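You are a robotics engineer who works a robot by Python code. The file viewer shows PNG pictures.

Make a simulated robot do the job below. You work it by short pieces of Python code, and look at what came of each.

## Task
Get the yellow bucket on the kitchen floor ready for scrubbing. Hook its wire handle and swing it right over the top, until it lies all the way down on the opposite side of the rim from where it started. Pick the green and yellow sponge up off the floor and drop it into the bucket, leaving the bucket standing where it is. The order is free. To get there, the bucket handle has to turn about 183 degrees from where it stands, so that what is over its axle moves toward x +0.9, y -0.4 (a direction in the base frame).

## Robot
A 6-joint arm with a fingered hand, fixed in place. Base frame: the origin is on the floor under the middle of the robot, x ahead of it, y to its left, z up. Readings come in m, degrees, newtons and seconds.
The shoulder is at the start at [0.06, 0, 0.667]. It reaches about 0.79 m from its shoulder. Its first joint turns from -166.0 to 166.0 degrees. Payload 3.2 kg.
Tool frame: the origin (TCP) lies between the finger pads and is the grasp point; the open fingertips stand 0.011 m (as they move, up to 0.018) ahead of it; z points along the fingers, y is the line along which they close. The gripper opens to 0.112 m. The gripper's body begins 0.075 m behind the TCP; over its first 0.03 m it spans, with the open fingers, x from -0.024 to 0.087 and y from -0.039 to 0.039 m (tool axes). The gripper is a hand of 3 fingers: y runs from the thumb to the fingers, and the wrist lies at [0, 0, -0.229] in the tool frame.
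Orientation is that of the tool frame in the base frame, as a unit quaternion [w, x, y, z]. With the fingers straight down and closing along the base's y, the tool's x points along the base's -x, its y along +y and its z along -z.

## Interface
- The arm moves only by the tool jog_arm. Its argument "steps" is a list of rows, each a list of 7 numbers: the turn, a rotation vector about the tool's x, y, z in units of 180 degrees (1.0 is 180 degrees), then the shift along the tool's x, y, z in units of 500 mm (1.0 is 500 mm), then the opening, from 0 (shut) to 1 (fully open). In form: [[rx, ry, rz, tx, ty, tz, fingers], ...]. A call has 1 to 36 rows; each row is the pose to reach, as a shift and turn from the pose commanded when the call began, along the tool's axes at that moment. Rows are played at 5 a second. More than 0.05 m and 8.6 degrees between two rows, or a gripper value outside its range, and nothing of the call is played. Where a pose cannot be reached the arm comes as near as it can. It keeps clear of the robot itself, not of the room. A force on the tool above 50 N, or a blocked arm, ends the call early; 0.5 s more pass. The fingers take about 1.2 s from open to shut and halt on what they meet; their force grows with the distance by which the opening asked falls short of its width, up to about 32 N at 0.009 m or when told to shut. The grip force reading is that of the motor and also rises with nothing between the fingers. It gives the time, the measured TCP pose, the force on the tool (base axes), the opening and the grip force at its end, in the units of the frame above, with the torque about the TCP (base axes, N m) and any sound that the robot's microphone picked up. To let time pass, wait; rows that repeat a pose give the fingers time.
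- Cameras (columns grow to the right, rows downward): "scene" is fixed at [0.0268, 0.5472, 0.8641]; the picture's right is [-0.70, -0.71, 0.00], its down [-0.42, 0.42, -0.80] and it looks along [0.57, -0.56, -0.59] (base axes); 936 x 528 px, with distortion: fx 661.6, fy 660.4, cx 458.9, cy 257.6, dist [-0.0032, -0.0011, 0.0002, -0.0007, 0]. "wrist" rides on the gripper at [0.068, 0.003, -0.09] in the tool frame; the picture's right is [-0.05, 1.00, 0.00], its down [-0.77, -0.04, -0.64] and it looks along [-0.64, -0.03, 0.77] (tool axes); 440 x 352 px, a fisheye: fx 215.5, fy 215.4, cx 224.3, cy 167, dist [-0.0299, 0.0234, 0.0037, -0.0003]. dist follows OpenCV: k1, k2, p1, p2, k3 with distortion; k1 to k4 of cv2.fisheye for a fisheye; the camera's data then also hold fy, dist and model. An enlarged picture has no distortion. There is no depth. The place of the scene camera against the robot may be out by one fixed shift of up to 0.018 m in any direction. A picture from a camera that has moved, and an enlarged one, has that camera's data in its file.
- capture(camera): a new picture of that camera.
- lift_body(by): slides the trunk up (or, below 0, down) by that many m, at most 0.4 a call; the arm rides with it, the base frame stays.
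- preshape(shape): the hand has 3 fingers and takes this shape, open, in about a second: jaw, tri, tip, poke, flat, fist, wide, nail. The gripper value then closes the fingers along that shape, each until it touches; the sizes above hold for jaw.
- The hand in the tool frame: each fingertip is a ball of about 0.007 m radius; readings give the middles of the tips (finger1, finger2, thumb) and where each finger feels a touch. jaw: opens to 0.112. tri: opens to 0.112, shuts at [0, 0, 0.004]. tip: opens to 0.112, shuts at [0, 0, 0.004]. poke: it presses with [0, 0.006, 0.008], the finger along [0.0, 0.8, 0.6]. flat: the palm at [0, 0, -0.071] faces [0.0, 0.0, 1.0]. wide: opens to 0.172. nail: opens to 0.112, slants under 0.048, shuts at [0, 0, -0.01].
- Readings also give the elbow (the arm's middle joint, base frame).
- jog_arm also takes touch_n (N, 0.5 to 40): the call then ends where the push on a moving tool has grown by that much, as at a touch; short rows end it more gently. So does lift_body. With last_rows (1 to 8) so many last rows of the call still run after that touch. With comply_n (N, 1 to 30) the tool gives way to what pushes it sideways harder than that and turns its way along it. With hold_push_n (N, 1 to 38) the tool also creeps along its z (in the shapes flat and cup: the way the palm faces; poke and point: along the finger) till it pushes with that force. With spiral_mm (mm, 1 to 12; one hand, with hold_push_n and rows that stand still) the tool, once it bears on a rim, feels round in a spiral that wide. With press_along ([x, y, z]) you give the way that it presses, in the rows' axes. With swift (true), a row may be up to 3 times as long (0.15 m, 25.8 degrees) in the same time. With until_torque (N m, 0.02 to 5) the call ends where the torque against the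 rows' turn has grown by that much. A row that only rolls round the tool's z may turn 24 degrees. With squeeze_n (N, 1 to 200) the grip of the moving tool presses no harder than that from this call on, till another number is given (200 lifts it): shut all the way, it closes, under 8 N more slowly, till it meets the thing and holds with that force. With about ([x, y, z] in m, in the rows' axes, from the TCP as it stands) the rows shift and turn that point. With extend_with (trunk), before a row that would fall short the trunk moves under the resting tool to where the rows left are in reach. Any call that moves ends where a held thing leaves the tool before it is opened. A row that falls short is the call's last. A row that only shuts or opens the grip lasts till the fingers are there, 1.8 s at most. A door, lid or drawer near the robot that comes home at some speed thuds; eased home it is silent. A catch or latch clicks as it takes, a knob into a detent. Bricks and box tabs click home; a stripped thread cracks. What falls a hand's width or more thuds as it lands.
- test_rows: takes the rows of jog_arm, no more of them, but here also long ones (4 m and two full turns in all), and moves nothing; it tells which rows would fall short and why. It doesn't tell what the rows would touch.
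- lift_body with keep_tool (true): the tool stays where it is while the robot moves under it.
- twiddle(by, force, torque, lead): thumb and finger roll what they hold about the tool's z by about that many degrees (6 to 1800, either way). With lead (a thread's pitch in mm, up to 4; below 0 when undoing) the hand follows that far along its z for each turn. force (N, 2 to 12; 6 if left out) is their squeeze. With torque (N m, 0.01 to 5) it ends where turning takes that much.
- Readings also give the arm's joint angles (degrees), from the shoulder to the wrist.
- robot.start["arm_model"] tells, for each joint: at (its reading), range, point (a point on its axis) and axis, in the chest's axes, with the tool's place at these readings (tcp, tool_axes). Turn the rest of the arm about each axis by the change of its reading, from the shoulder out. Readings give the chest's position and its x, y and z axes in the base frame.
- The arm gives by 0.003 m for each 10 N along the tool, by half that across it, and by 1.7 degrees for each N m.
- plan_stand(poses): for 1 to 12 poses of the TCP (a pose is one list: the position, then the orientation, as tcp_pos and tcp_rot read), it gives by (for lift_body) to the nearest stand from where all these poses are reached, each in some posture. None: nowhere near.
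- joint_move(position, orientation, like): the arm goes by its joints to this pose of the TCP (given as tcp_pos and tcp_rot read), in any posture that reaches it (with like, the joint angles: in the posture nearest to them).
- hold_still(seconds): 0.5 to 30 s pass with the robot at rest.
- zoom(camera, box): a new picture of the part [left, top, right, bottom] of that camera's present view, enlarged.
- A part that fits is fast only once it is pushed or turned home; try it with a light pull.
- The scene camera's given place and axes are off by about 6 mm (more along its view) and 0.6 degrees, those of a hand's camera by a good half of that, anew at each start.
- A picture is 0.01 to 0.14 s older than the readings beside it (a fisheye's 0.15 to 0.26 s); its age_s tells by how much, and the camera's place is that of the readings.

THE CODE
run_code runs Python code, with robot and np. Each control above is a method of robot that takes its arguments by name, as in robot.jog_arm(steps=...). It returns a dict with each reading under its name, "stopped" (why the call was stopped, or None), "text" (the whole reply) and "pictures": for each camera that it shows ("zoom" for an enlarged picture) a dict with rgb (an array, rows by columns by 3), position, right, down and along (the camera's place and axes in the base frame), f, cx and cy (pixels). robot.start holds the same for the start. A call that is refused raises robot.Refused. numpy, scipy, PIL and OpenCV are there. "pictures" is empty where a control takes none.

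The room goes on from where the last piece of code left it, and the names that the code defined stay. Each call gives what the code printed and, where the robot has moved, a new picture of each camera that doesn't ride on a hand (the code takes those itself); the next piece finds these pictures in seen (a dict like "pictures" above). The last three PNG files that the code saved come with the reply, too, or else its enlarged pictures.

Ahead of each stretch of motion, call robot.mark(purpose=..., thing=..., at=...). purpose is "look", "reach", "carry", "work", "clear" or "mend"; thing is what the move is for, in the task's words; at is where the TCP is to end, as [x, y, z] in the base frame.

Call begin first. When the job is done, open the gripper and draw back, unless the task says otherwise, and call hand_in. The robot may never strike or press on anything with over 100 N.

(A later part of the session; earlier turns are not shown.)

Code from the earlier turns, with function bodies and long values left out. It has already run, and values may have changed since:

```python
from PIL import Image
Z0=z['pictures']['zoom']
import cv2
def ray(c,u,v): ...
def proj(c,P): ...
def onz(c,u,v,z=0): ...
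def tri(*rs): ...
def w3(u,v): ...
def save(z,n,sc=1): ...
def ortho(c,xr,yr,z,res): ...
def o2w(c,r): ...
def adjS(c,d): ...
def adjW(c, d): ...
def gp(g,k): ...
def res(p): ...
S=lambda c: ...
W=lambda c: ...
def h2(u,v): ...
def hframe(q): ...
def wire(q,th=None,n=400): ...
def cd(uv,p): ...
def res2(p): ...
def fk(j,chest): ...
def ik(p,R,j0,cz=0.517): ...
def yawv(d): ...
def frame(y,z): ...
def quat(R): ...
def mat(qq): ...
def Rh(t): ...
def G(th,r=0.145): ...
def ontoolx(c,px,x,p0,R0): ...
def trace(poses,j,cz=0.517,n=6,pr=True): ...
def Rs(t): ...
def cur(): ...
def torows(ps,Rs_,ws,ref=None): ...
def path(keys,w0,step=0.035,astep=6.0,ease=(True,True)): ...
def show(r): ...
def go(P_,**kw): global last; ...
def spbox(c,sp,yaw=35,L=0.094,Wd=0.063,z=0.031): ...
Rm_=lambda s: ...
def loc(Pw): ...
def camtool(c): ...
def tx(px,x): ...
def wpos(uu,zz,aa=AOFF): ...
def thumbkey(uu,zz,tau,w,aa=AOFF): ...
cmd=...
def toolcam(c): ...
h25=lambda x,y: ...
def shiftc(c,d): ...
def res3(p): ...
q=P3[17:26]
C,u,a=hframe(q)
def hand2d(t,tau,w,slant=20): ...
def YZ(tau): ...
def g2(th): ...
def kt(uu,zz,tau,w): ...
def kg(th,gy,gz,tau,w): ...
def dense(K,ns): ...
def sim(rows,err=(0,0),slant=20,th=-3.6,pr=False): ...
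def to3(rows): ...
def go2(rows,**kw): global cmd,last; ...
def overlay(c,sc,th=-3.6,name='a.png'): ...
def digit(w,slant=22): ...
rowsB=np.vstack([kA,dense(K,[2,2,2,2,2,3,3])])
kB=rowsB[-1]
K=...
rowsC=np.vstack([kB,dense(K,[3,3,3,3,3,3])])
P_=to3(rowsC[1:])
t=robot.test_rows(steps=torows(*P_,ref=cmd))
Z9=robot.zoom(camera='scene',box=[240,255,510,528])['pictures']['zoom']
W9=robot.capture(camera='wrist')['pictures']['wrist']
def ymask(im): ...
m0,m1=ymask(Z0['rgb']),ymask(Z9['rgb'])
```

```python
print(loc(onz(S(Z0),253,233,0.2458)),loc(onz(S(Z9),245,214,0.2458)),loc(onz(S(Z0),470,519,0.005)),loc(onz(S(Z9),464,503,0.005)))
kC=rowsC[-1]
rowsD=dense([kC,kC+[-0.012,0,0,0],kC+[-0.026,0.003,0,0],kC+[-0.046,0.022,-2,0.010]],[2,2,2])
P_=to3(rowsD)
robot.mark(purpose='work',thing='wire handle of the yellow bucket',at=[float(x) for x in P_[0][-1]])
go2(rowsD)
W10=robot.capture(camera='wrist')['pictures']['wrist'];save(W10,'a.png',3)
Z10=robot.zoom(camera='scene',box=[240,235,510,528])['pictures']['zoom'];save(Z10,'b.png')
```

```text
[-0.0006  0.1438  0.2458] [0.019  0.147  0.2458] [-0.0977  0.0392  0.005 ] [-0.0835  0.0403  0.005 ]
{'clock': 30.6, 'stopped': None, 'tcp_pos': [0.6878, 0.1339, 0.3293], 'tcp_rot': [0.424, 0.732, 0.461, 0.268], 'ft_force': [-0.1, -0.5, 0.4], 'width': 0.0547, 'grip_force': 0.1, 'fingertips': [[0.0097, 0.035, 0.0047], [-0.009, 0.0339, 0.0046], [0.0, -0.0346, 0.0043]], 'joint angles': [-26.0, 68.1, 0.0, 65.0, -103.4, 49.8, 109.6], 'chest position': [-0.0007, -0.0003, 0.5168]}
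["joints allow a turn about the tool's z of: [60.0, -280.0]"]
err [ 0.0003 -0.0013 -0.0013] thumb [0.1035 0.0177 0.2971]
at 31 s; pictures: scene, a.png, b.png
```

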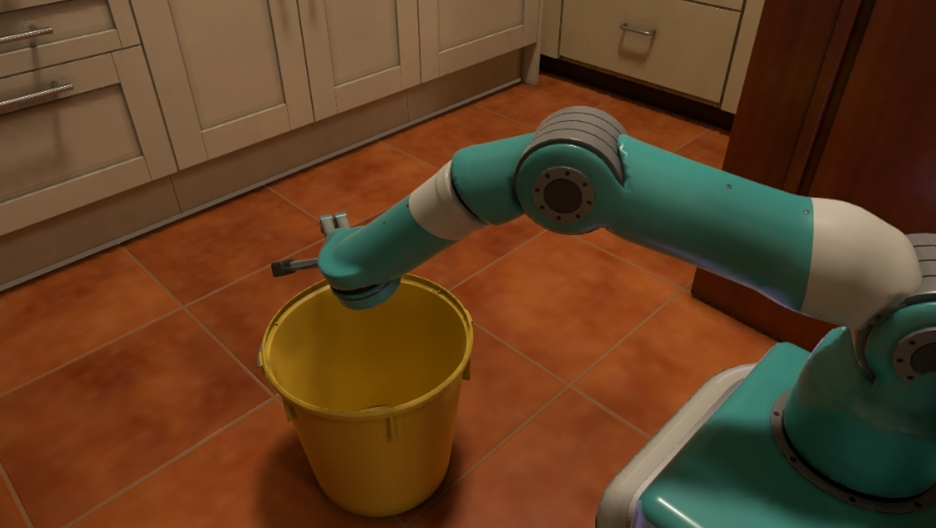

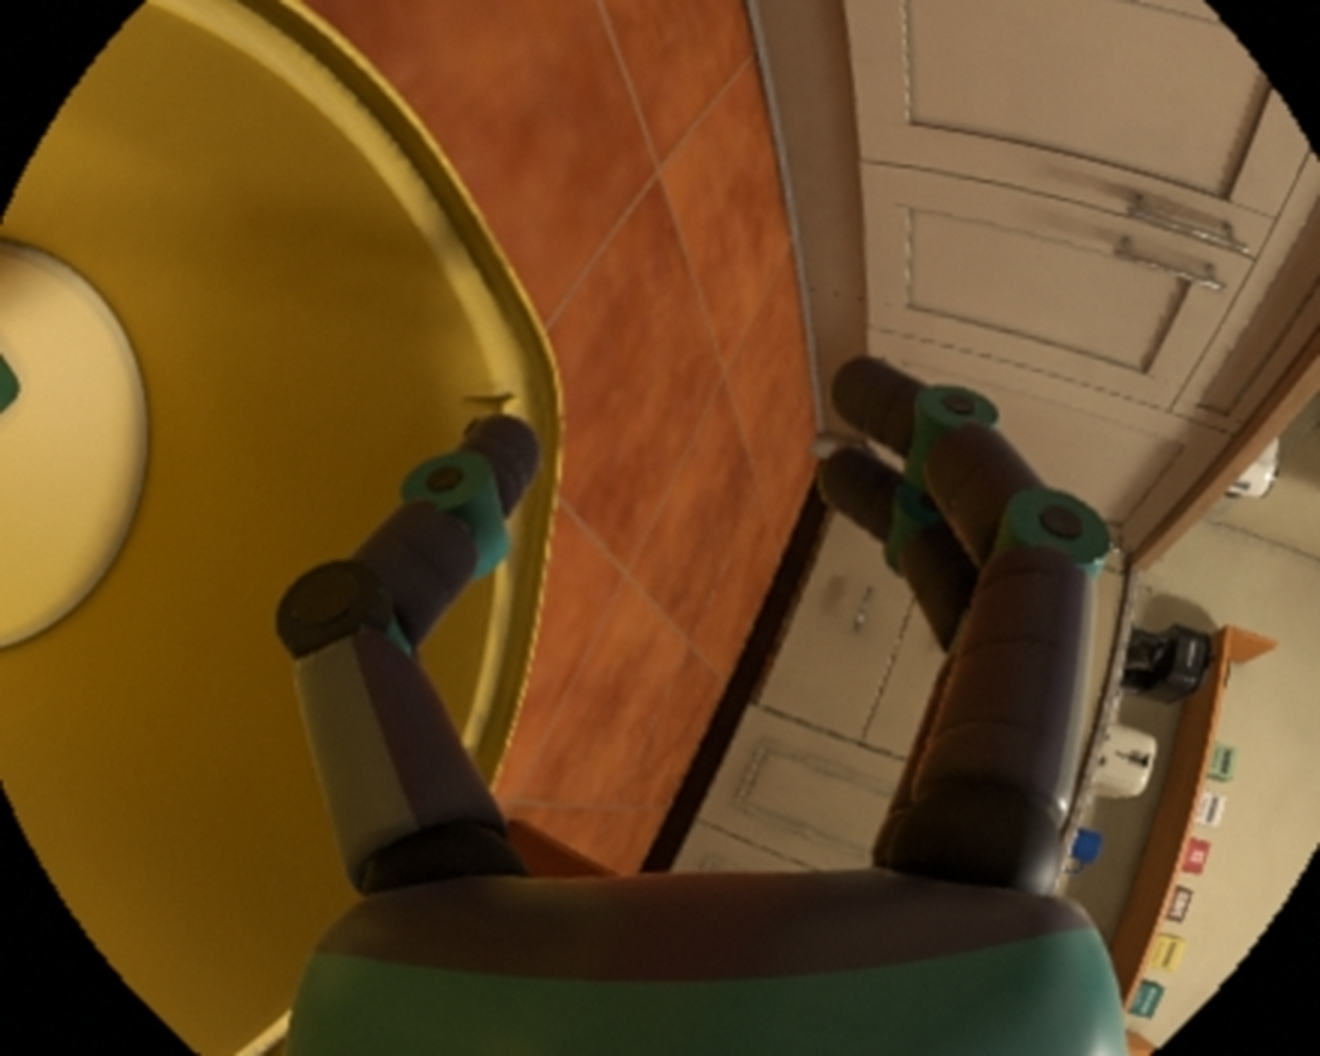

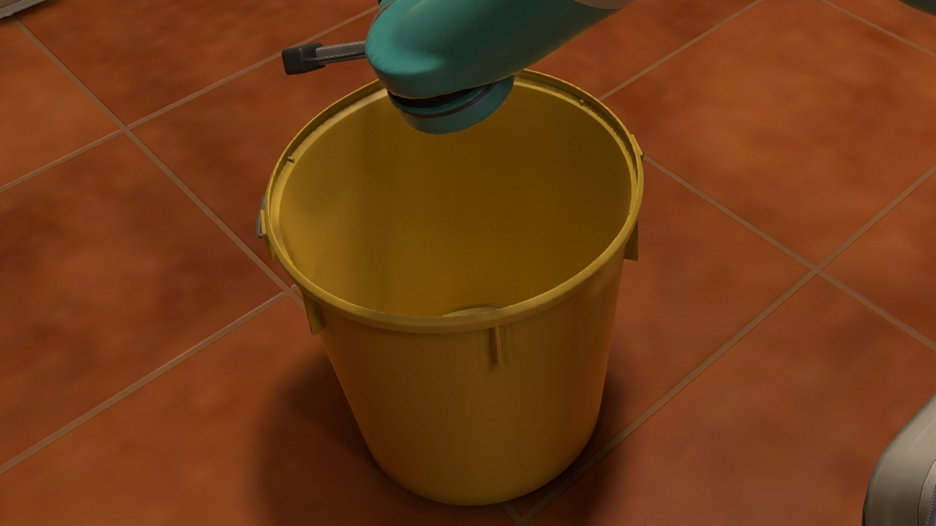

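```python
Z11=robot.zoom(camera='scene',box=[235,315,300,380])['pictures']['zoom']
im=cv2.resize(Z11['rgb'],None,fx=1.5,fy=1.5,interpolation=cv2.INTER_CUBIC)
# refit the bucket's place from the two pivots
Lp=onz(S(Z9),244,215,0.2458);Rp=onz(S(Z9),655,127,0.2458);print(Lp,Rp,np.linalg.norm(Lp-Rp),(Lp+Rp)/2-C,np.degrees(np.arctan2(*(Lp-Rp)[1::-1]))-90-np.degrees(q[3]))
q2=q.copy();q2[:2]=((Lp+Rp)/2)[:2];q2[3]=np.arctan2(*(Lp-Rp)[1::-1])-np.pi/2
for th,col in[(174,(255,0,0)),(179.4,(0,255,0)),(184,(0,255,255)),(190,(255,0,255))]:
    for uu,vv in proj(S(Z11),wire(q2,np.radians(th),120)[:30]): cv2.circle(im,(int((uu+.5)*1.5),int((vv+.5)*1.5)),2,col,-1)
Image.fromarray(im).save('a.png');save(Z11,'b.png',1.5)
```

```text
[0.6549 0.2938 0.2458] [0.521  0.0355 0.2458] 0.29092411319650124 [ 0.0133 -0.0037  0.    ] -1.8293989928993142
at 31 s; pictures: a.png, b.png
```

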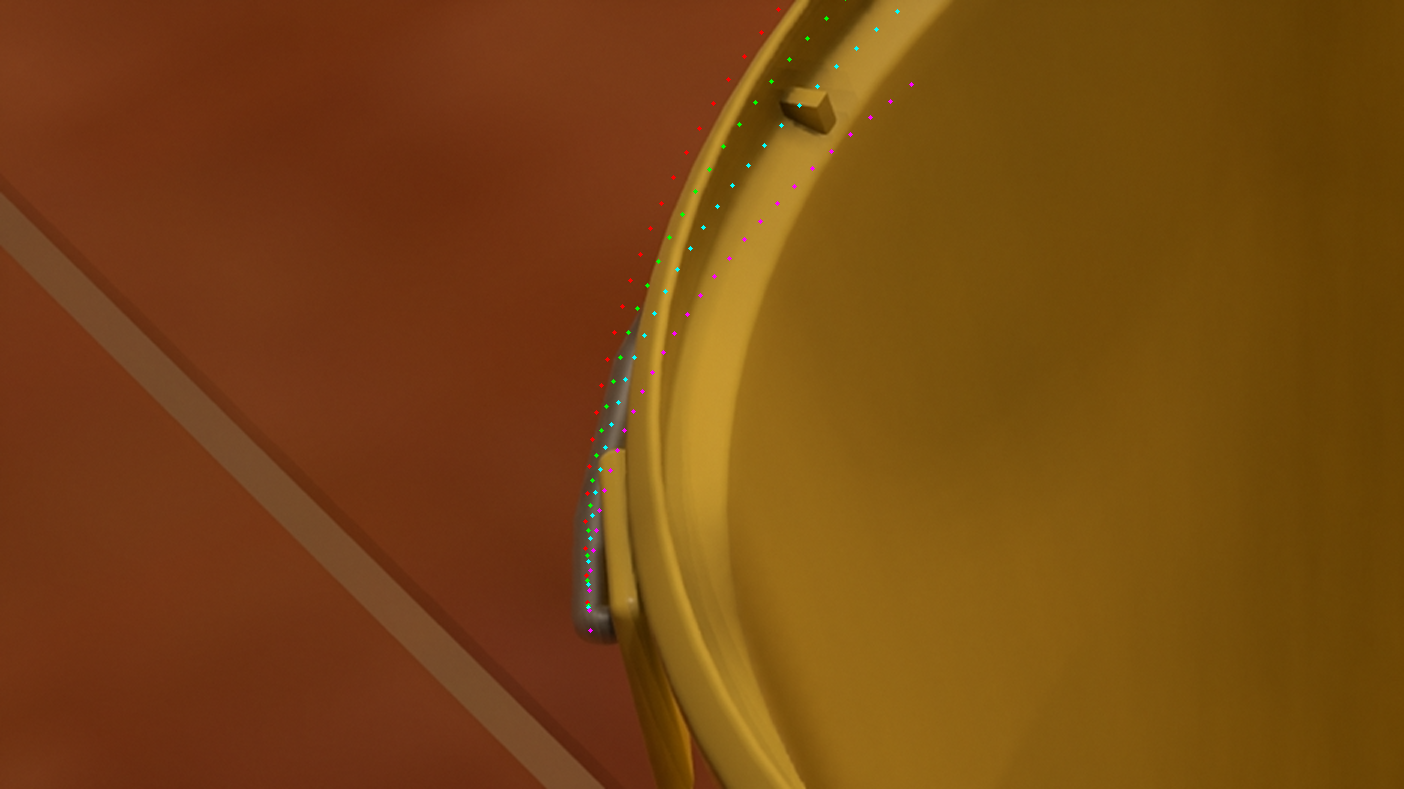

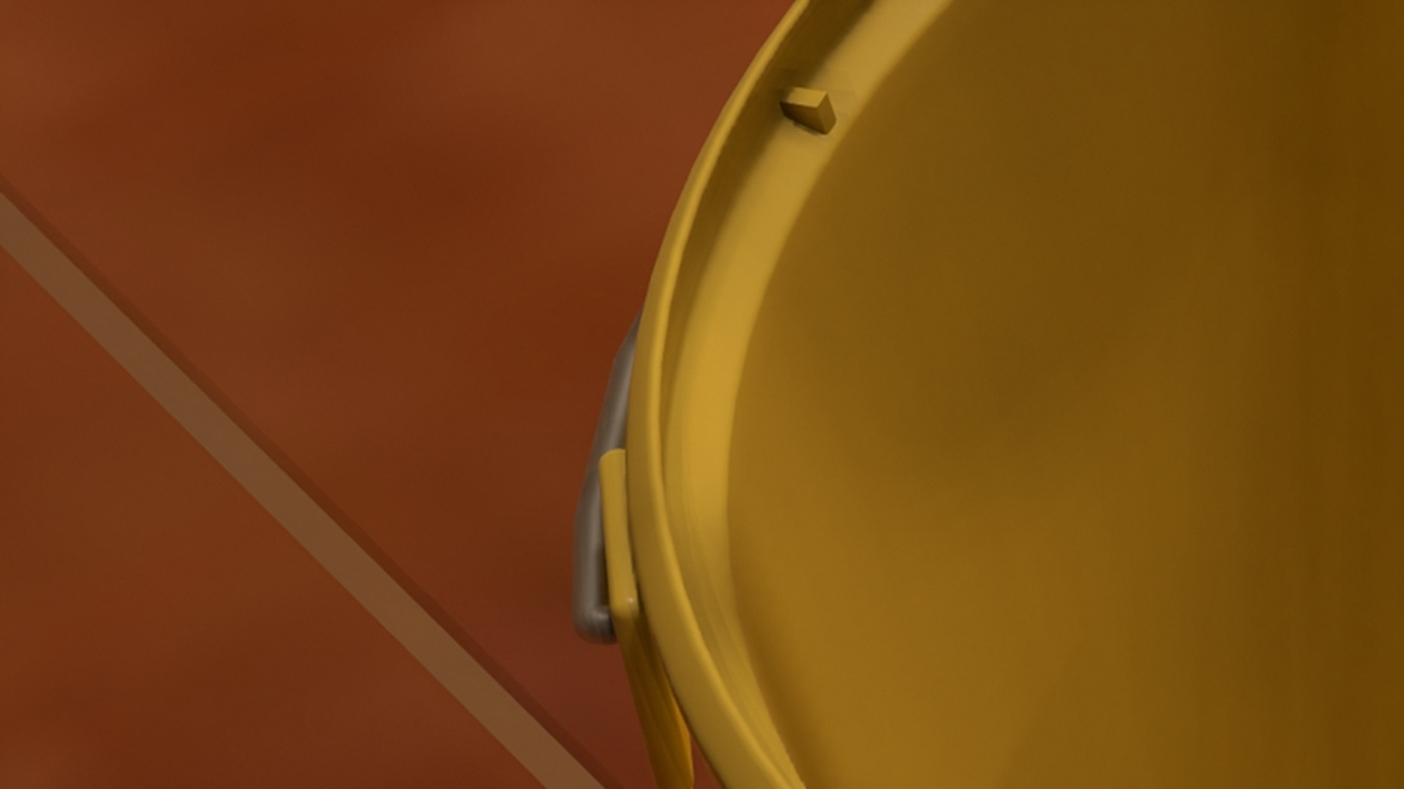

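```python
kD=rowsD[-1]
rowsE=dense([kD,kD+[-0.008,0.012,-1,0.006],kD+[-0.05,0.09,-11,0.04],np.array([0.028,0.478,40,0.112]),np.array([0.022,0.488,39,0.112])],[1,3,2,1])
P_=to3(rowsE);print(robot.test_rows(steps=torows(*P_,ref=cmd))['text'])
robot.mark(purpose='clear',thing='wire handle of the yellow bucket',at=[float(x) for x in P_[0][-1]])
go2(rowsE)
W12=robot.capture(camera='wrist')['pictures']['wrist'];save(W12,'a.png',3)
Z12=robot.zoom(camera='scene',box=[240,255,510,528])['pictures']['zoom'];save(Z12,'b.png')
```

```text
every row is in reach
fingertips at the last pose, as now bent (base frame): [[0.634, 0.172, 0.504], [0.626, 0.154, 0.504], [0.581, 0.187, 0.461]]
{'clock': 32.5, 'stopped': None, 'tcp_pos': [0.6024, 0.1746, 0.486], 'tcp_rot': [0.281, 0.799, 0.501, 0.176], 'ft_force': [0.1, 0.2, -0.7], 'width': 0.111, 'grip_force': 0.1, 'fingertips': [[0.0106, 0.0629, 0.0037], [-0.0098, 0.0631, 0.0042], [0.0, -0.0638, 0.0029]], 'joint angles': [-29.8, 40.9, 0.0, 68.3, -56.9, 63.1, 57.9], 'chest position': [-0.0007, -0.0004, 0.5168]}
["joints allow a turn about the tool's z of: [110.0, -230.0]"]
err [ 0.0003 -0.0015 -0.002 ] thumb [-0.0256  0.0177  0.4438]
at 32 s; pictures: scene, a.png, b.png
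```

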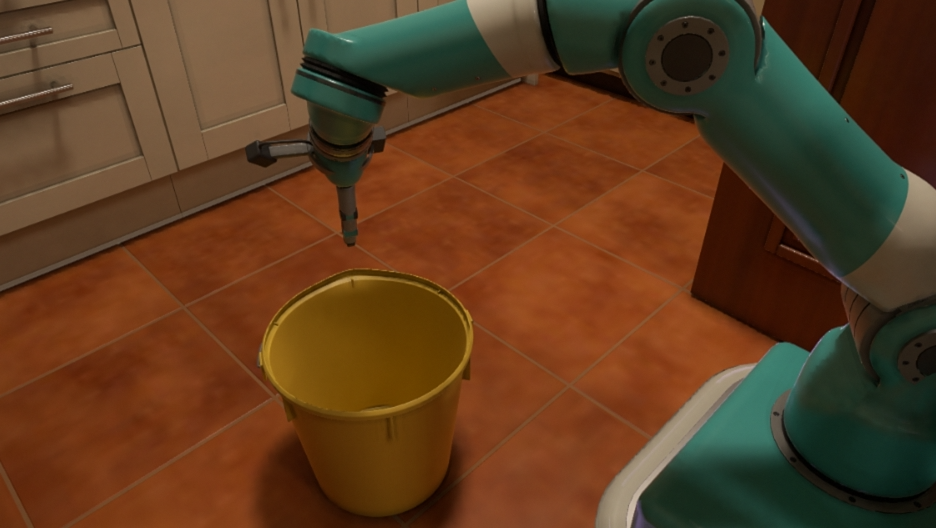

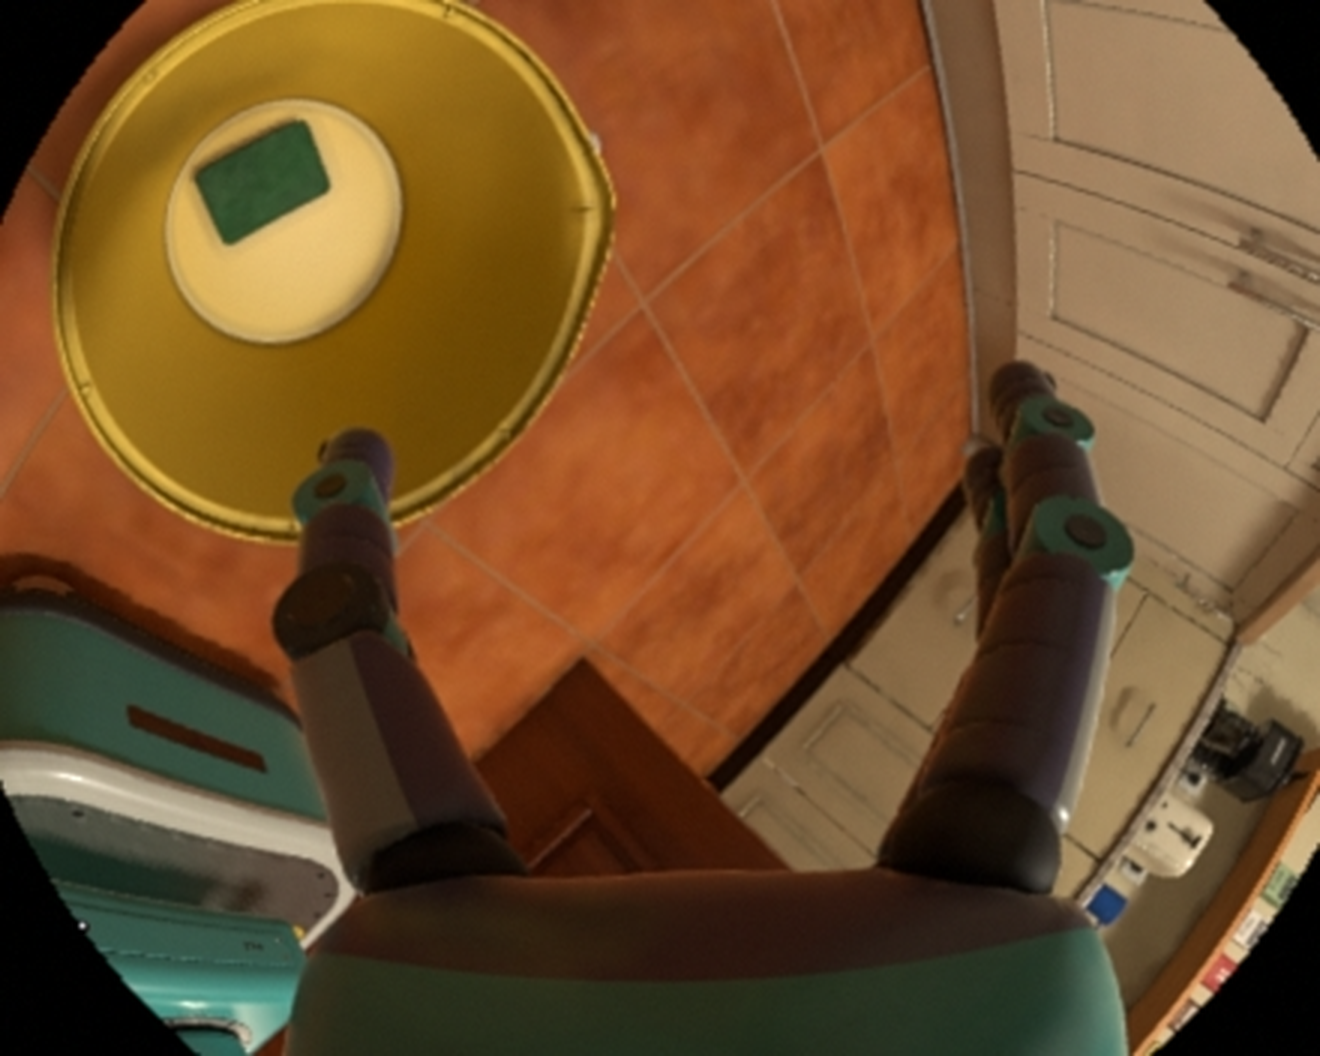

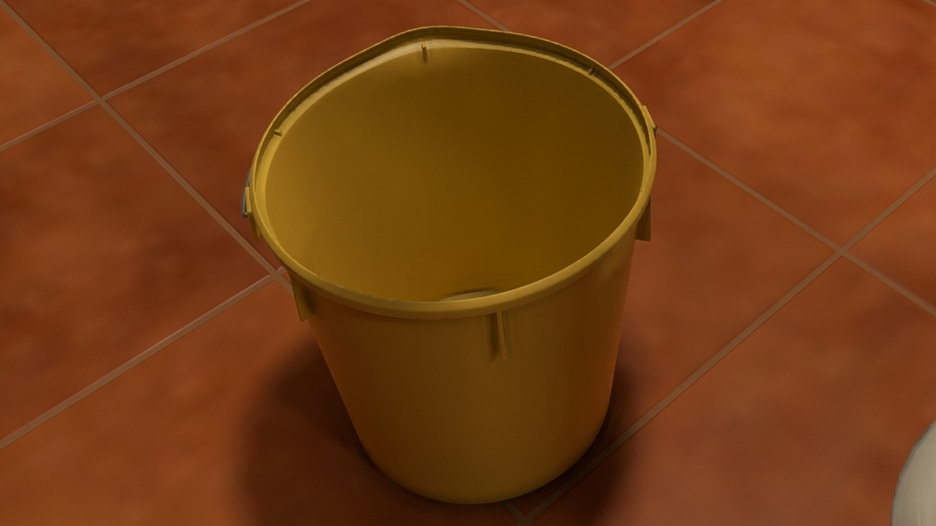

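Request:
hand_in()

```text
Handed in.
```

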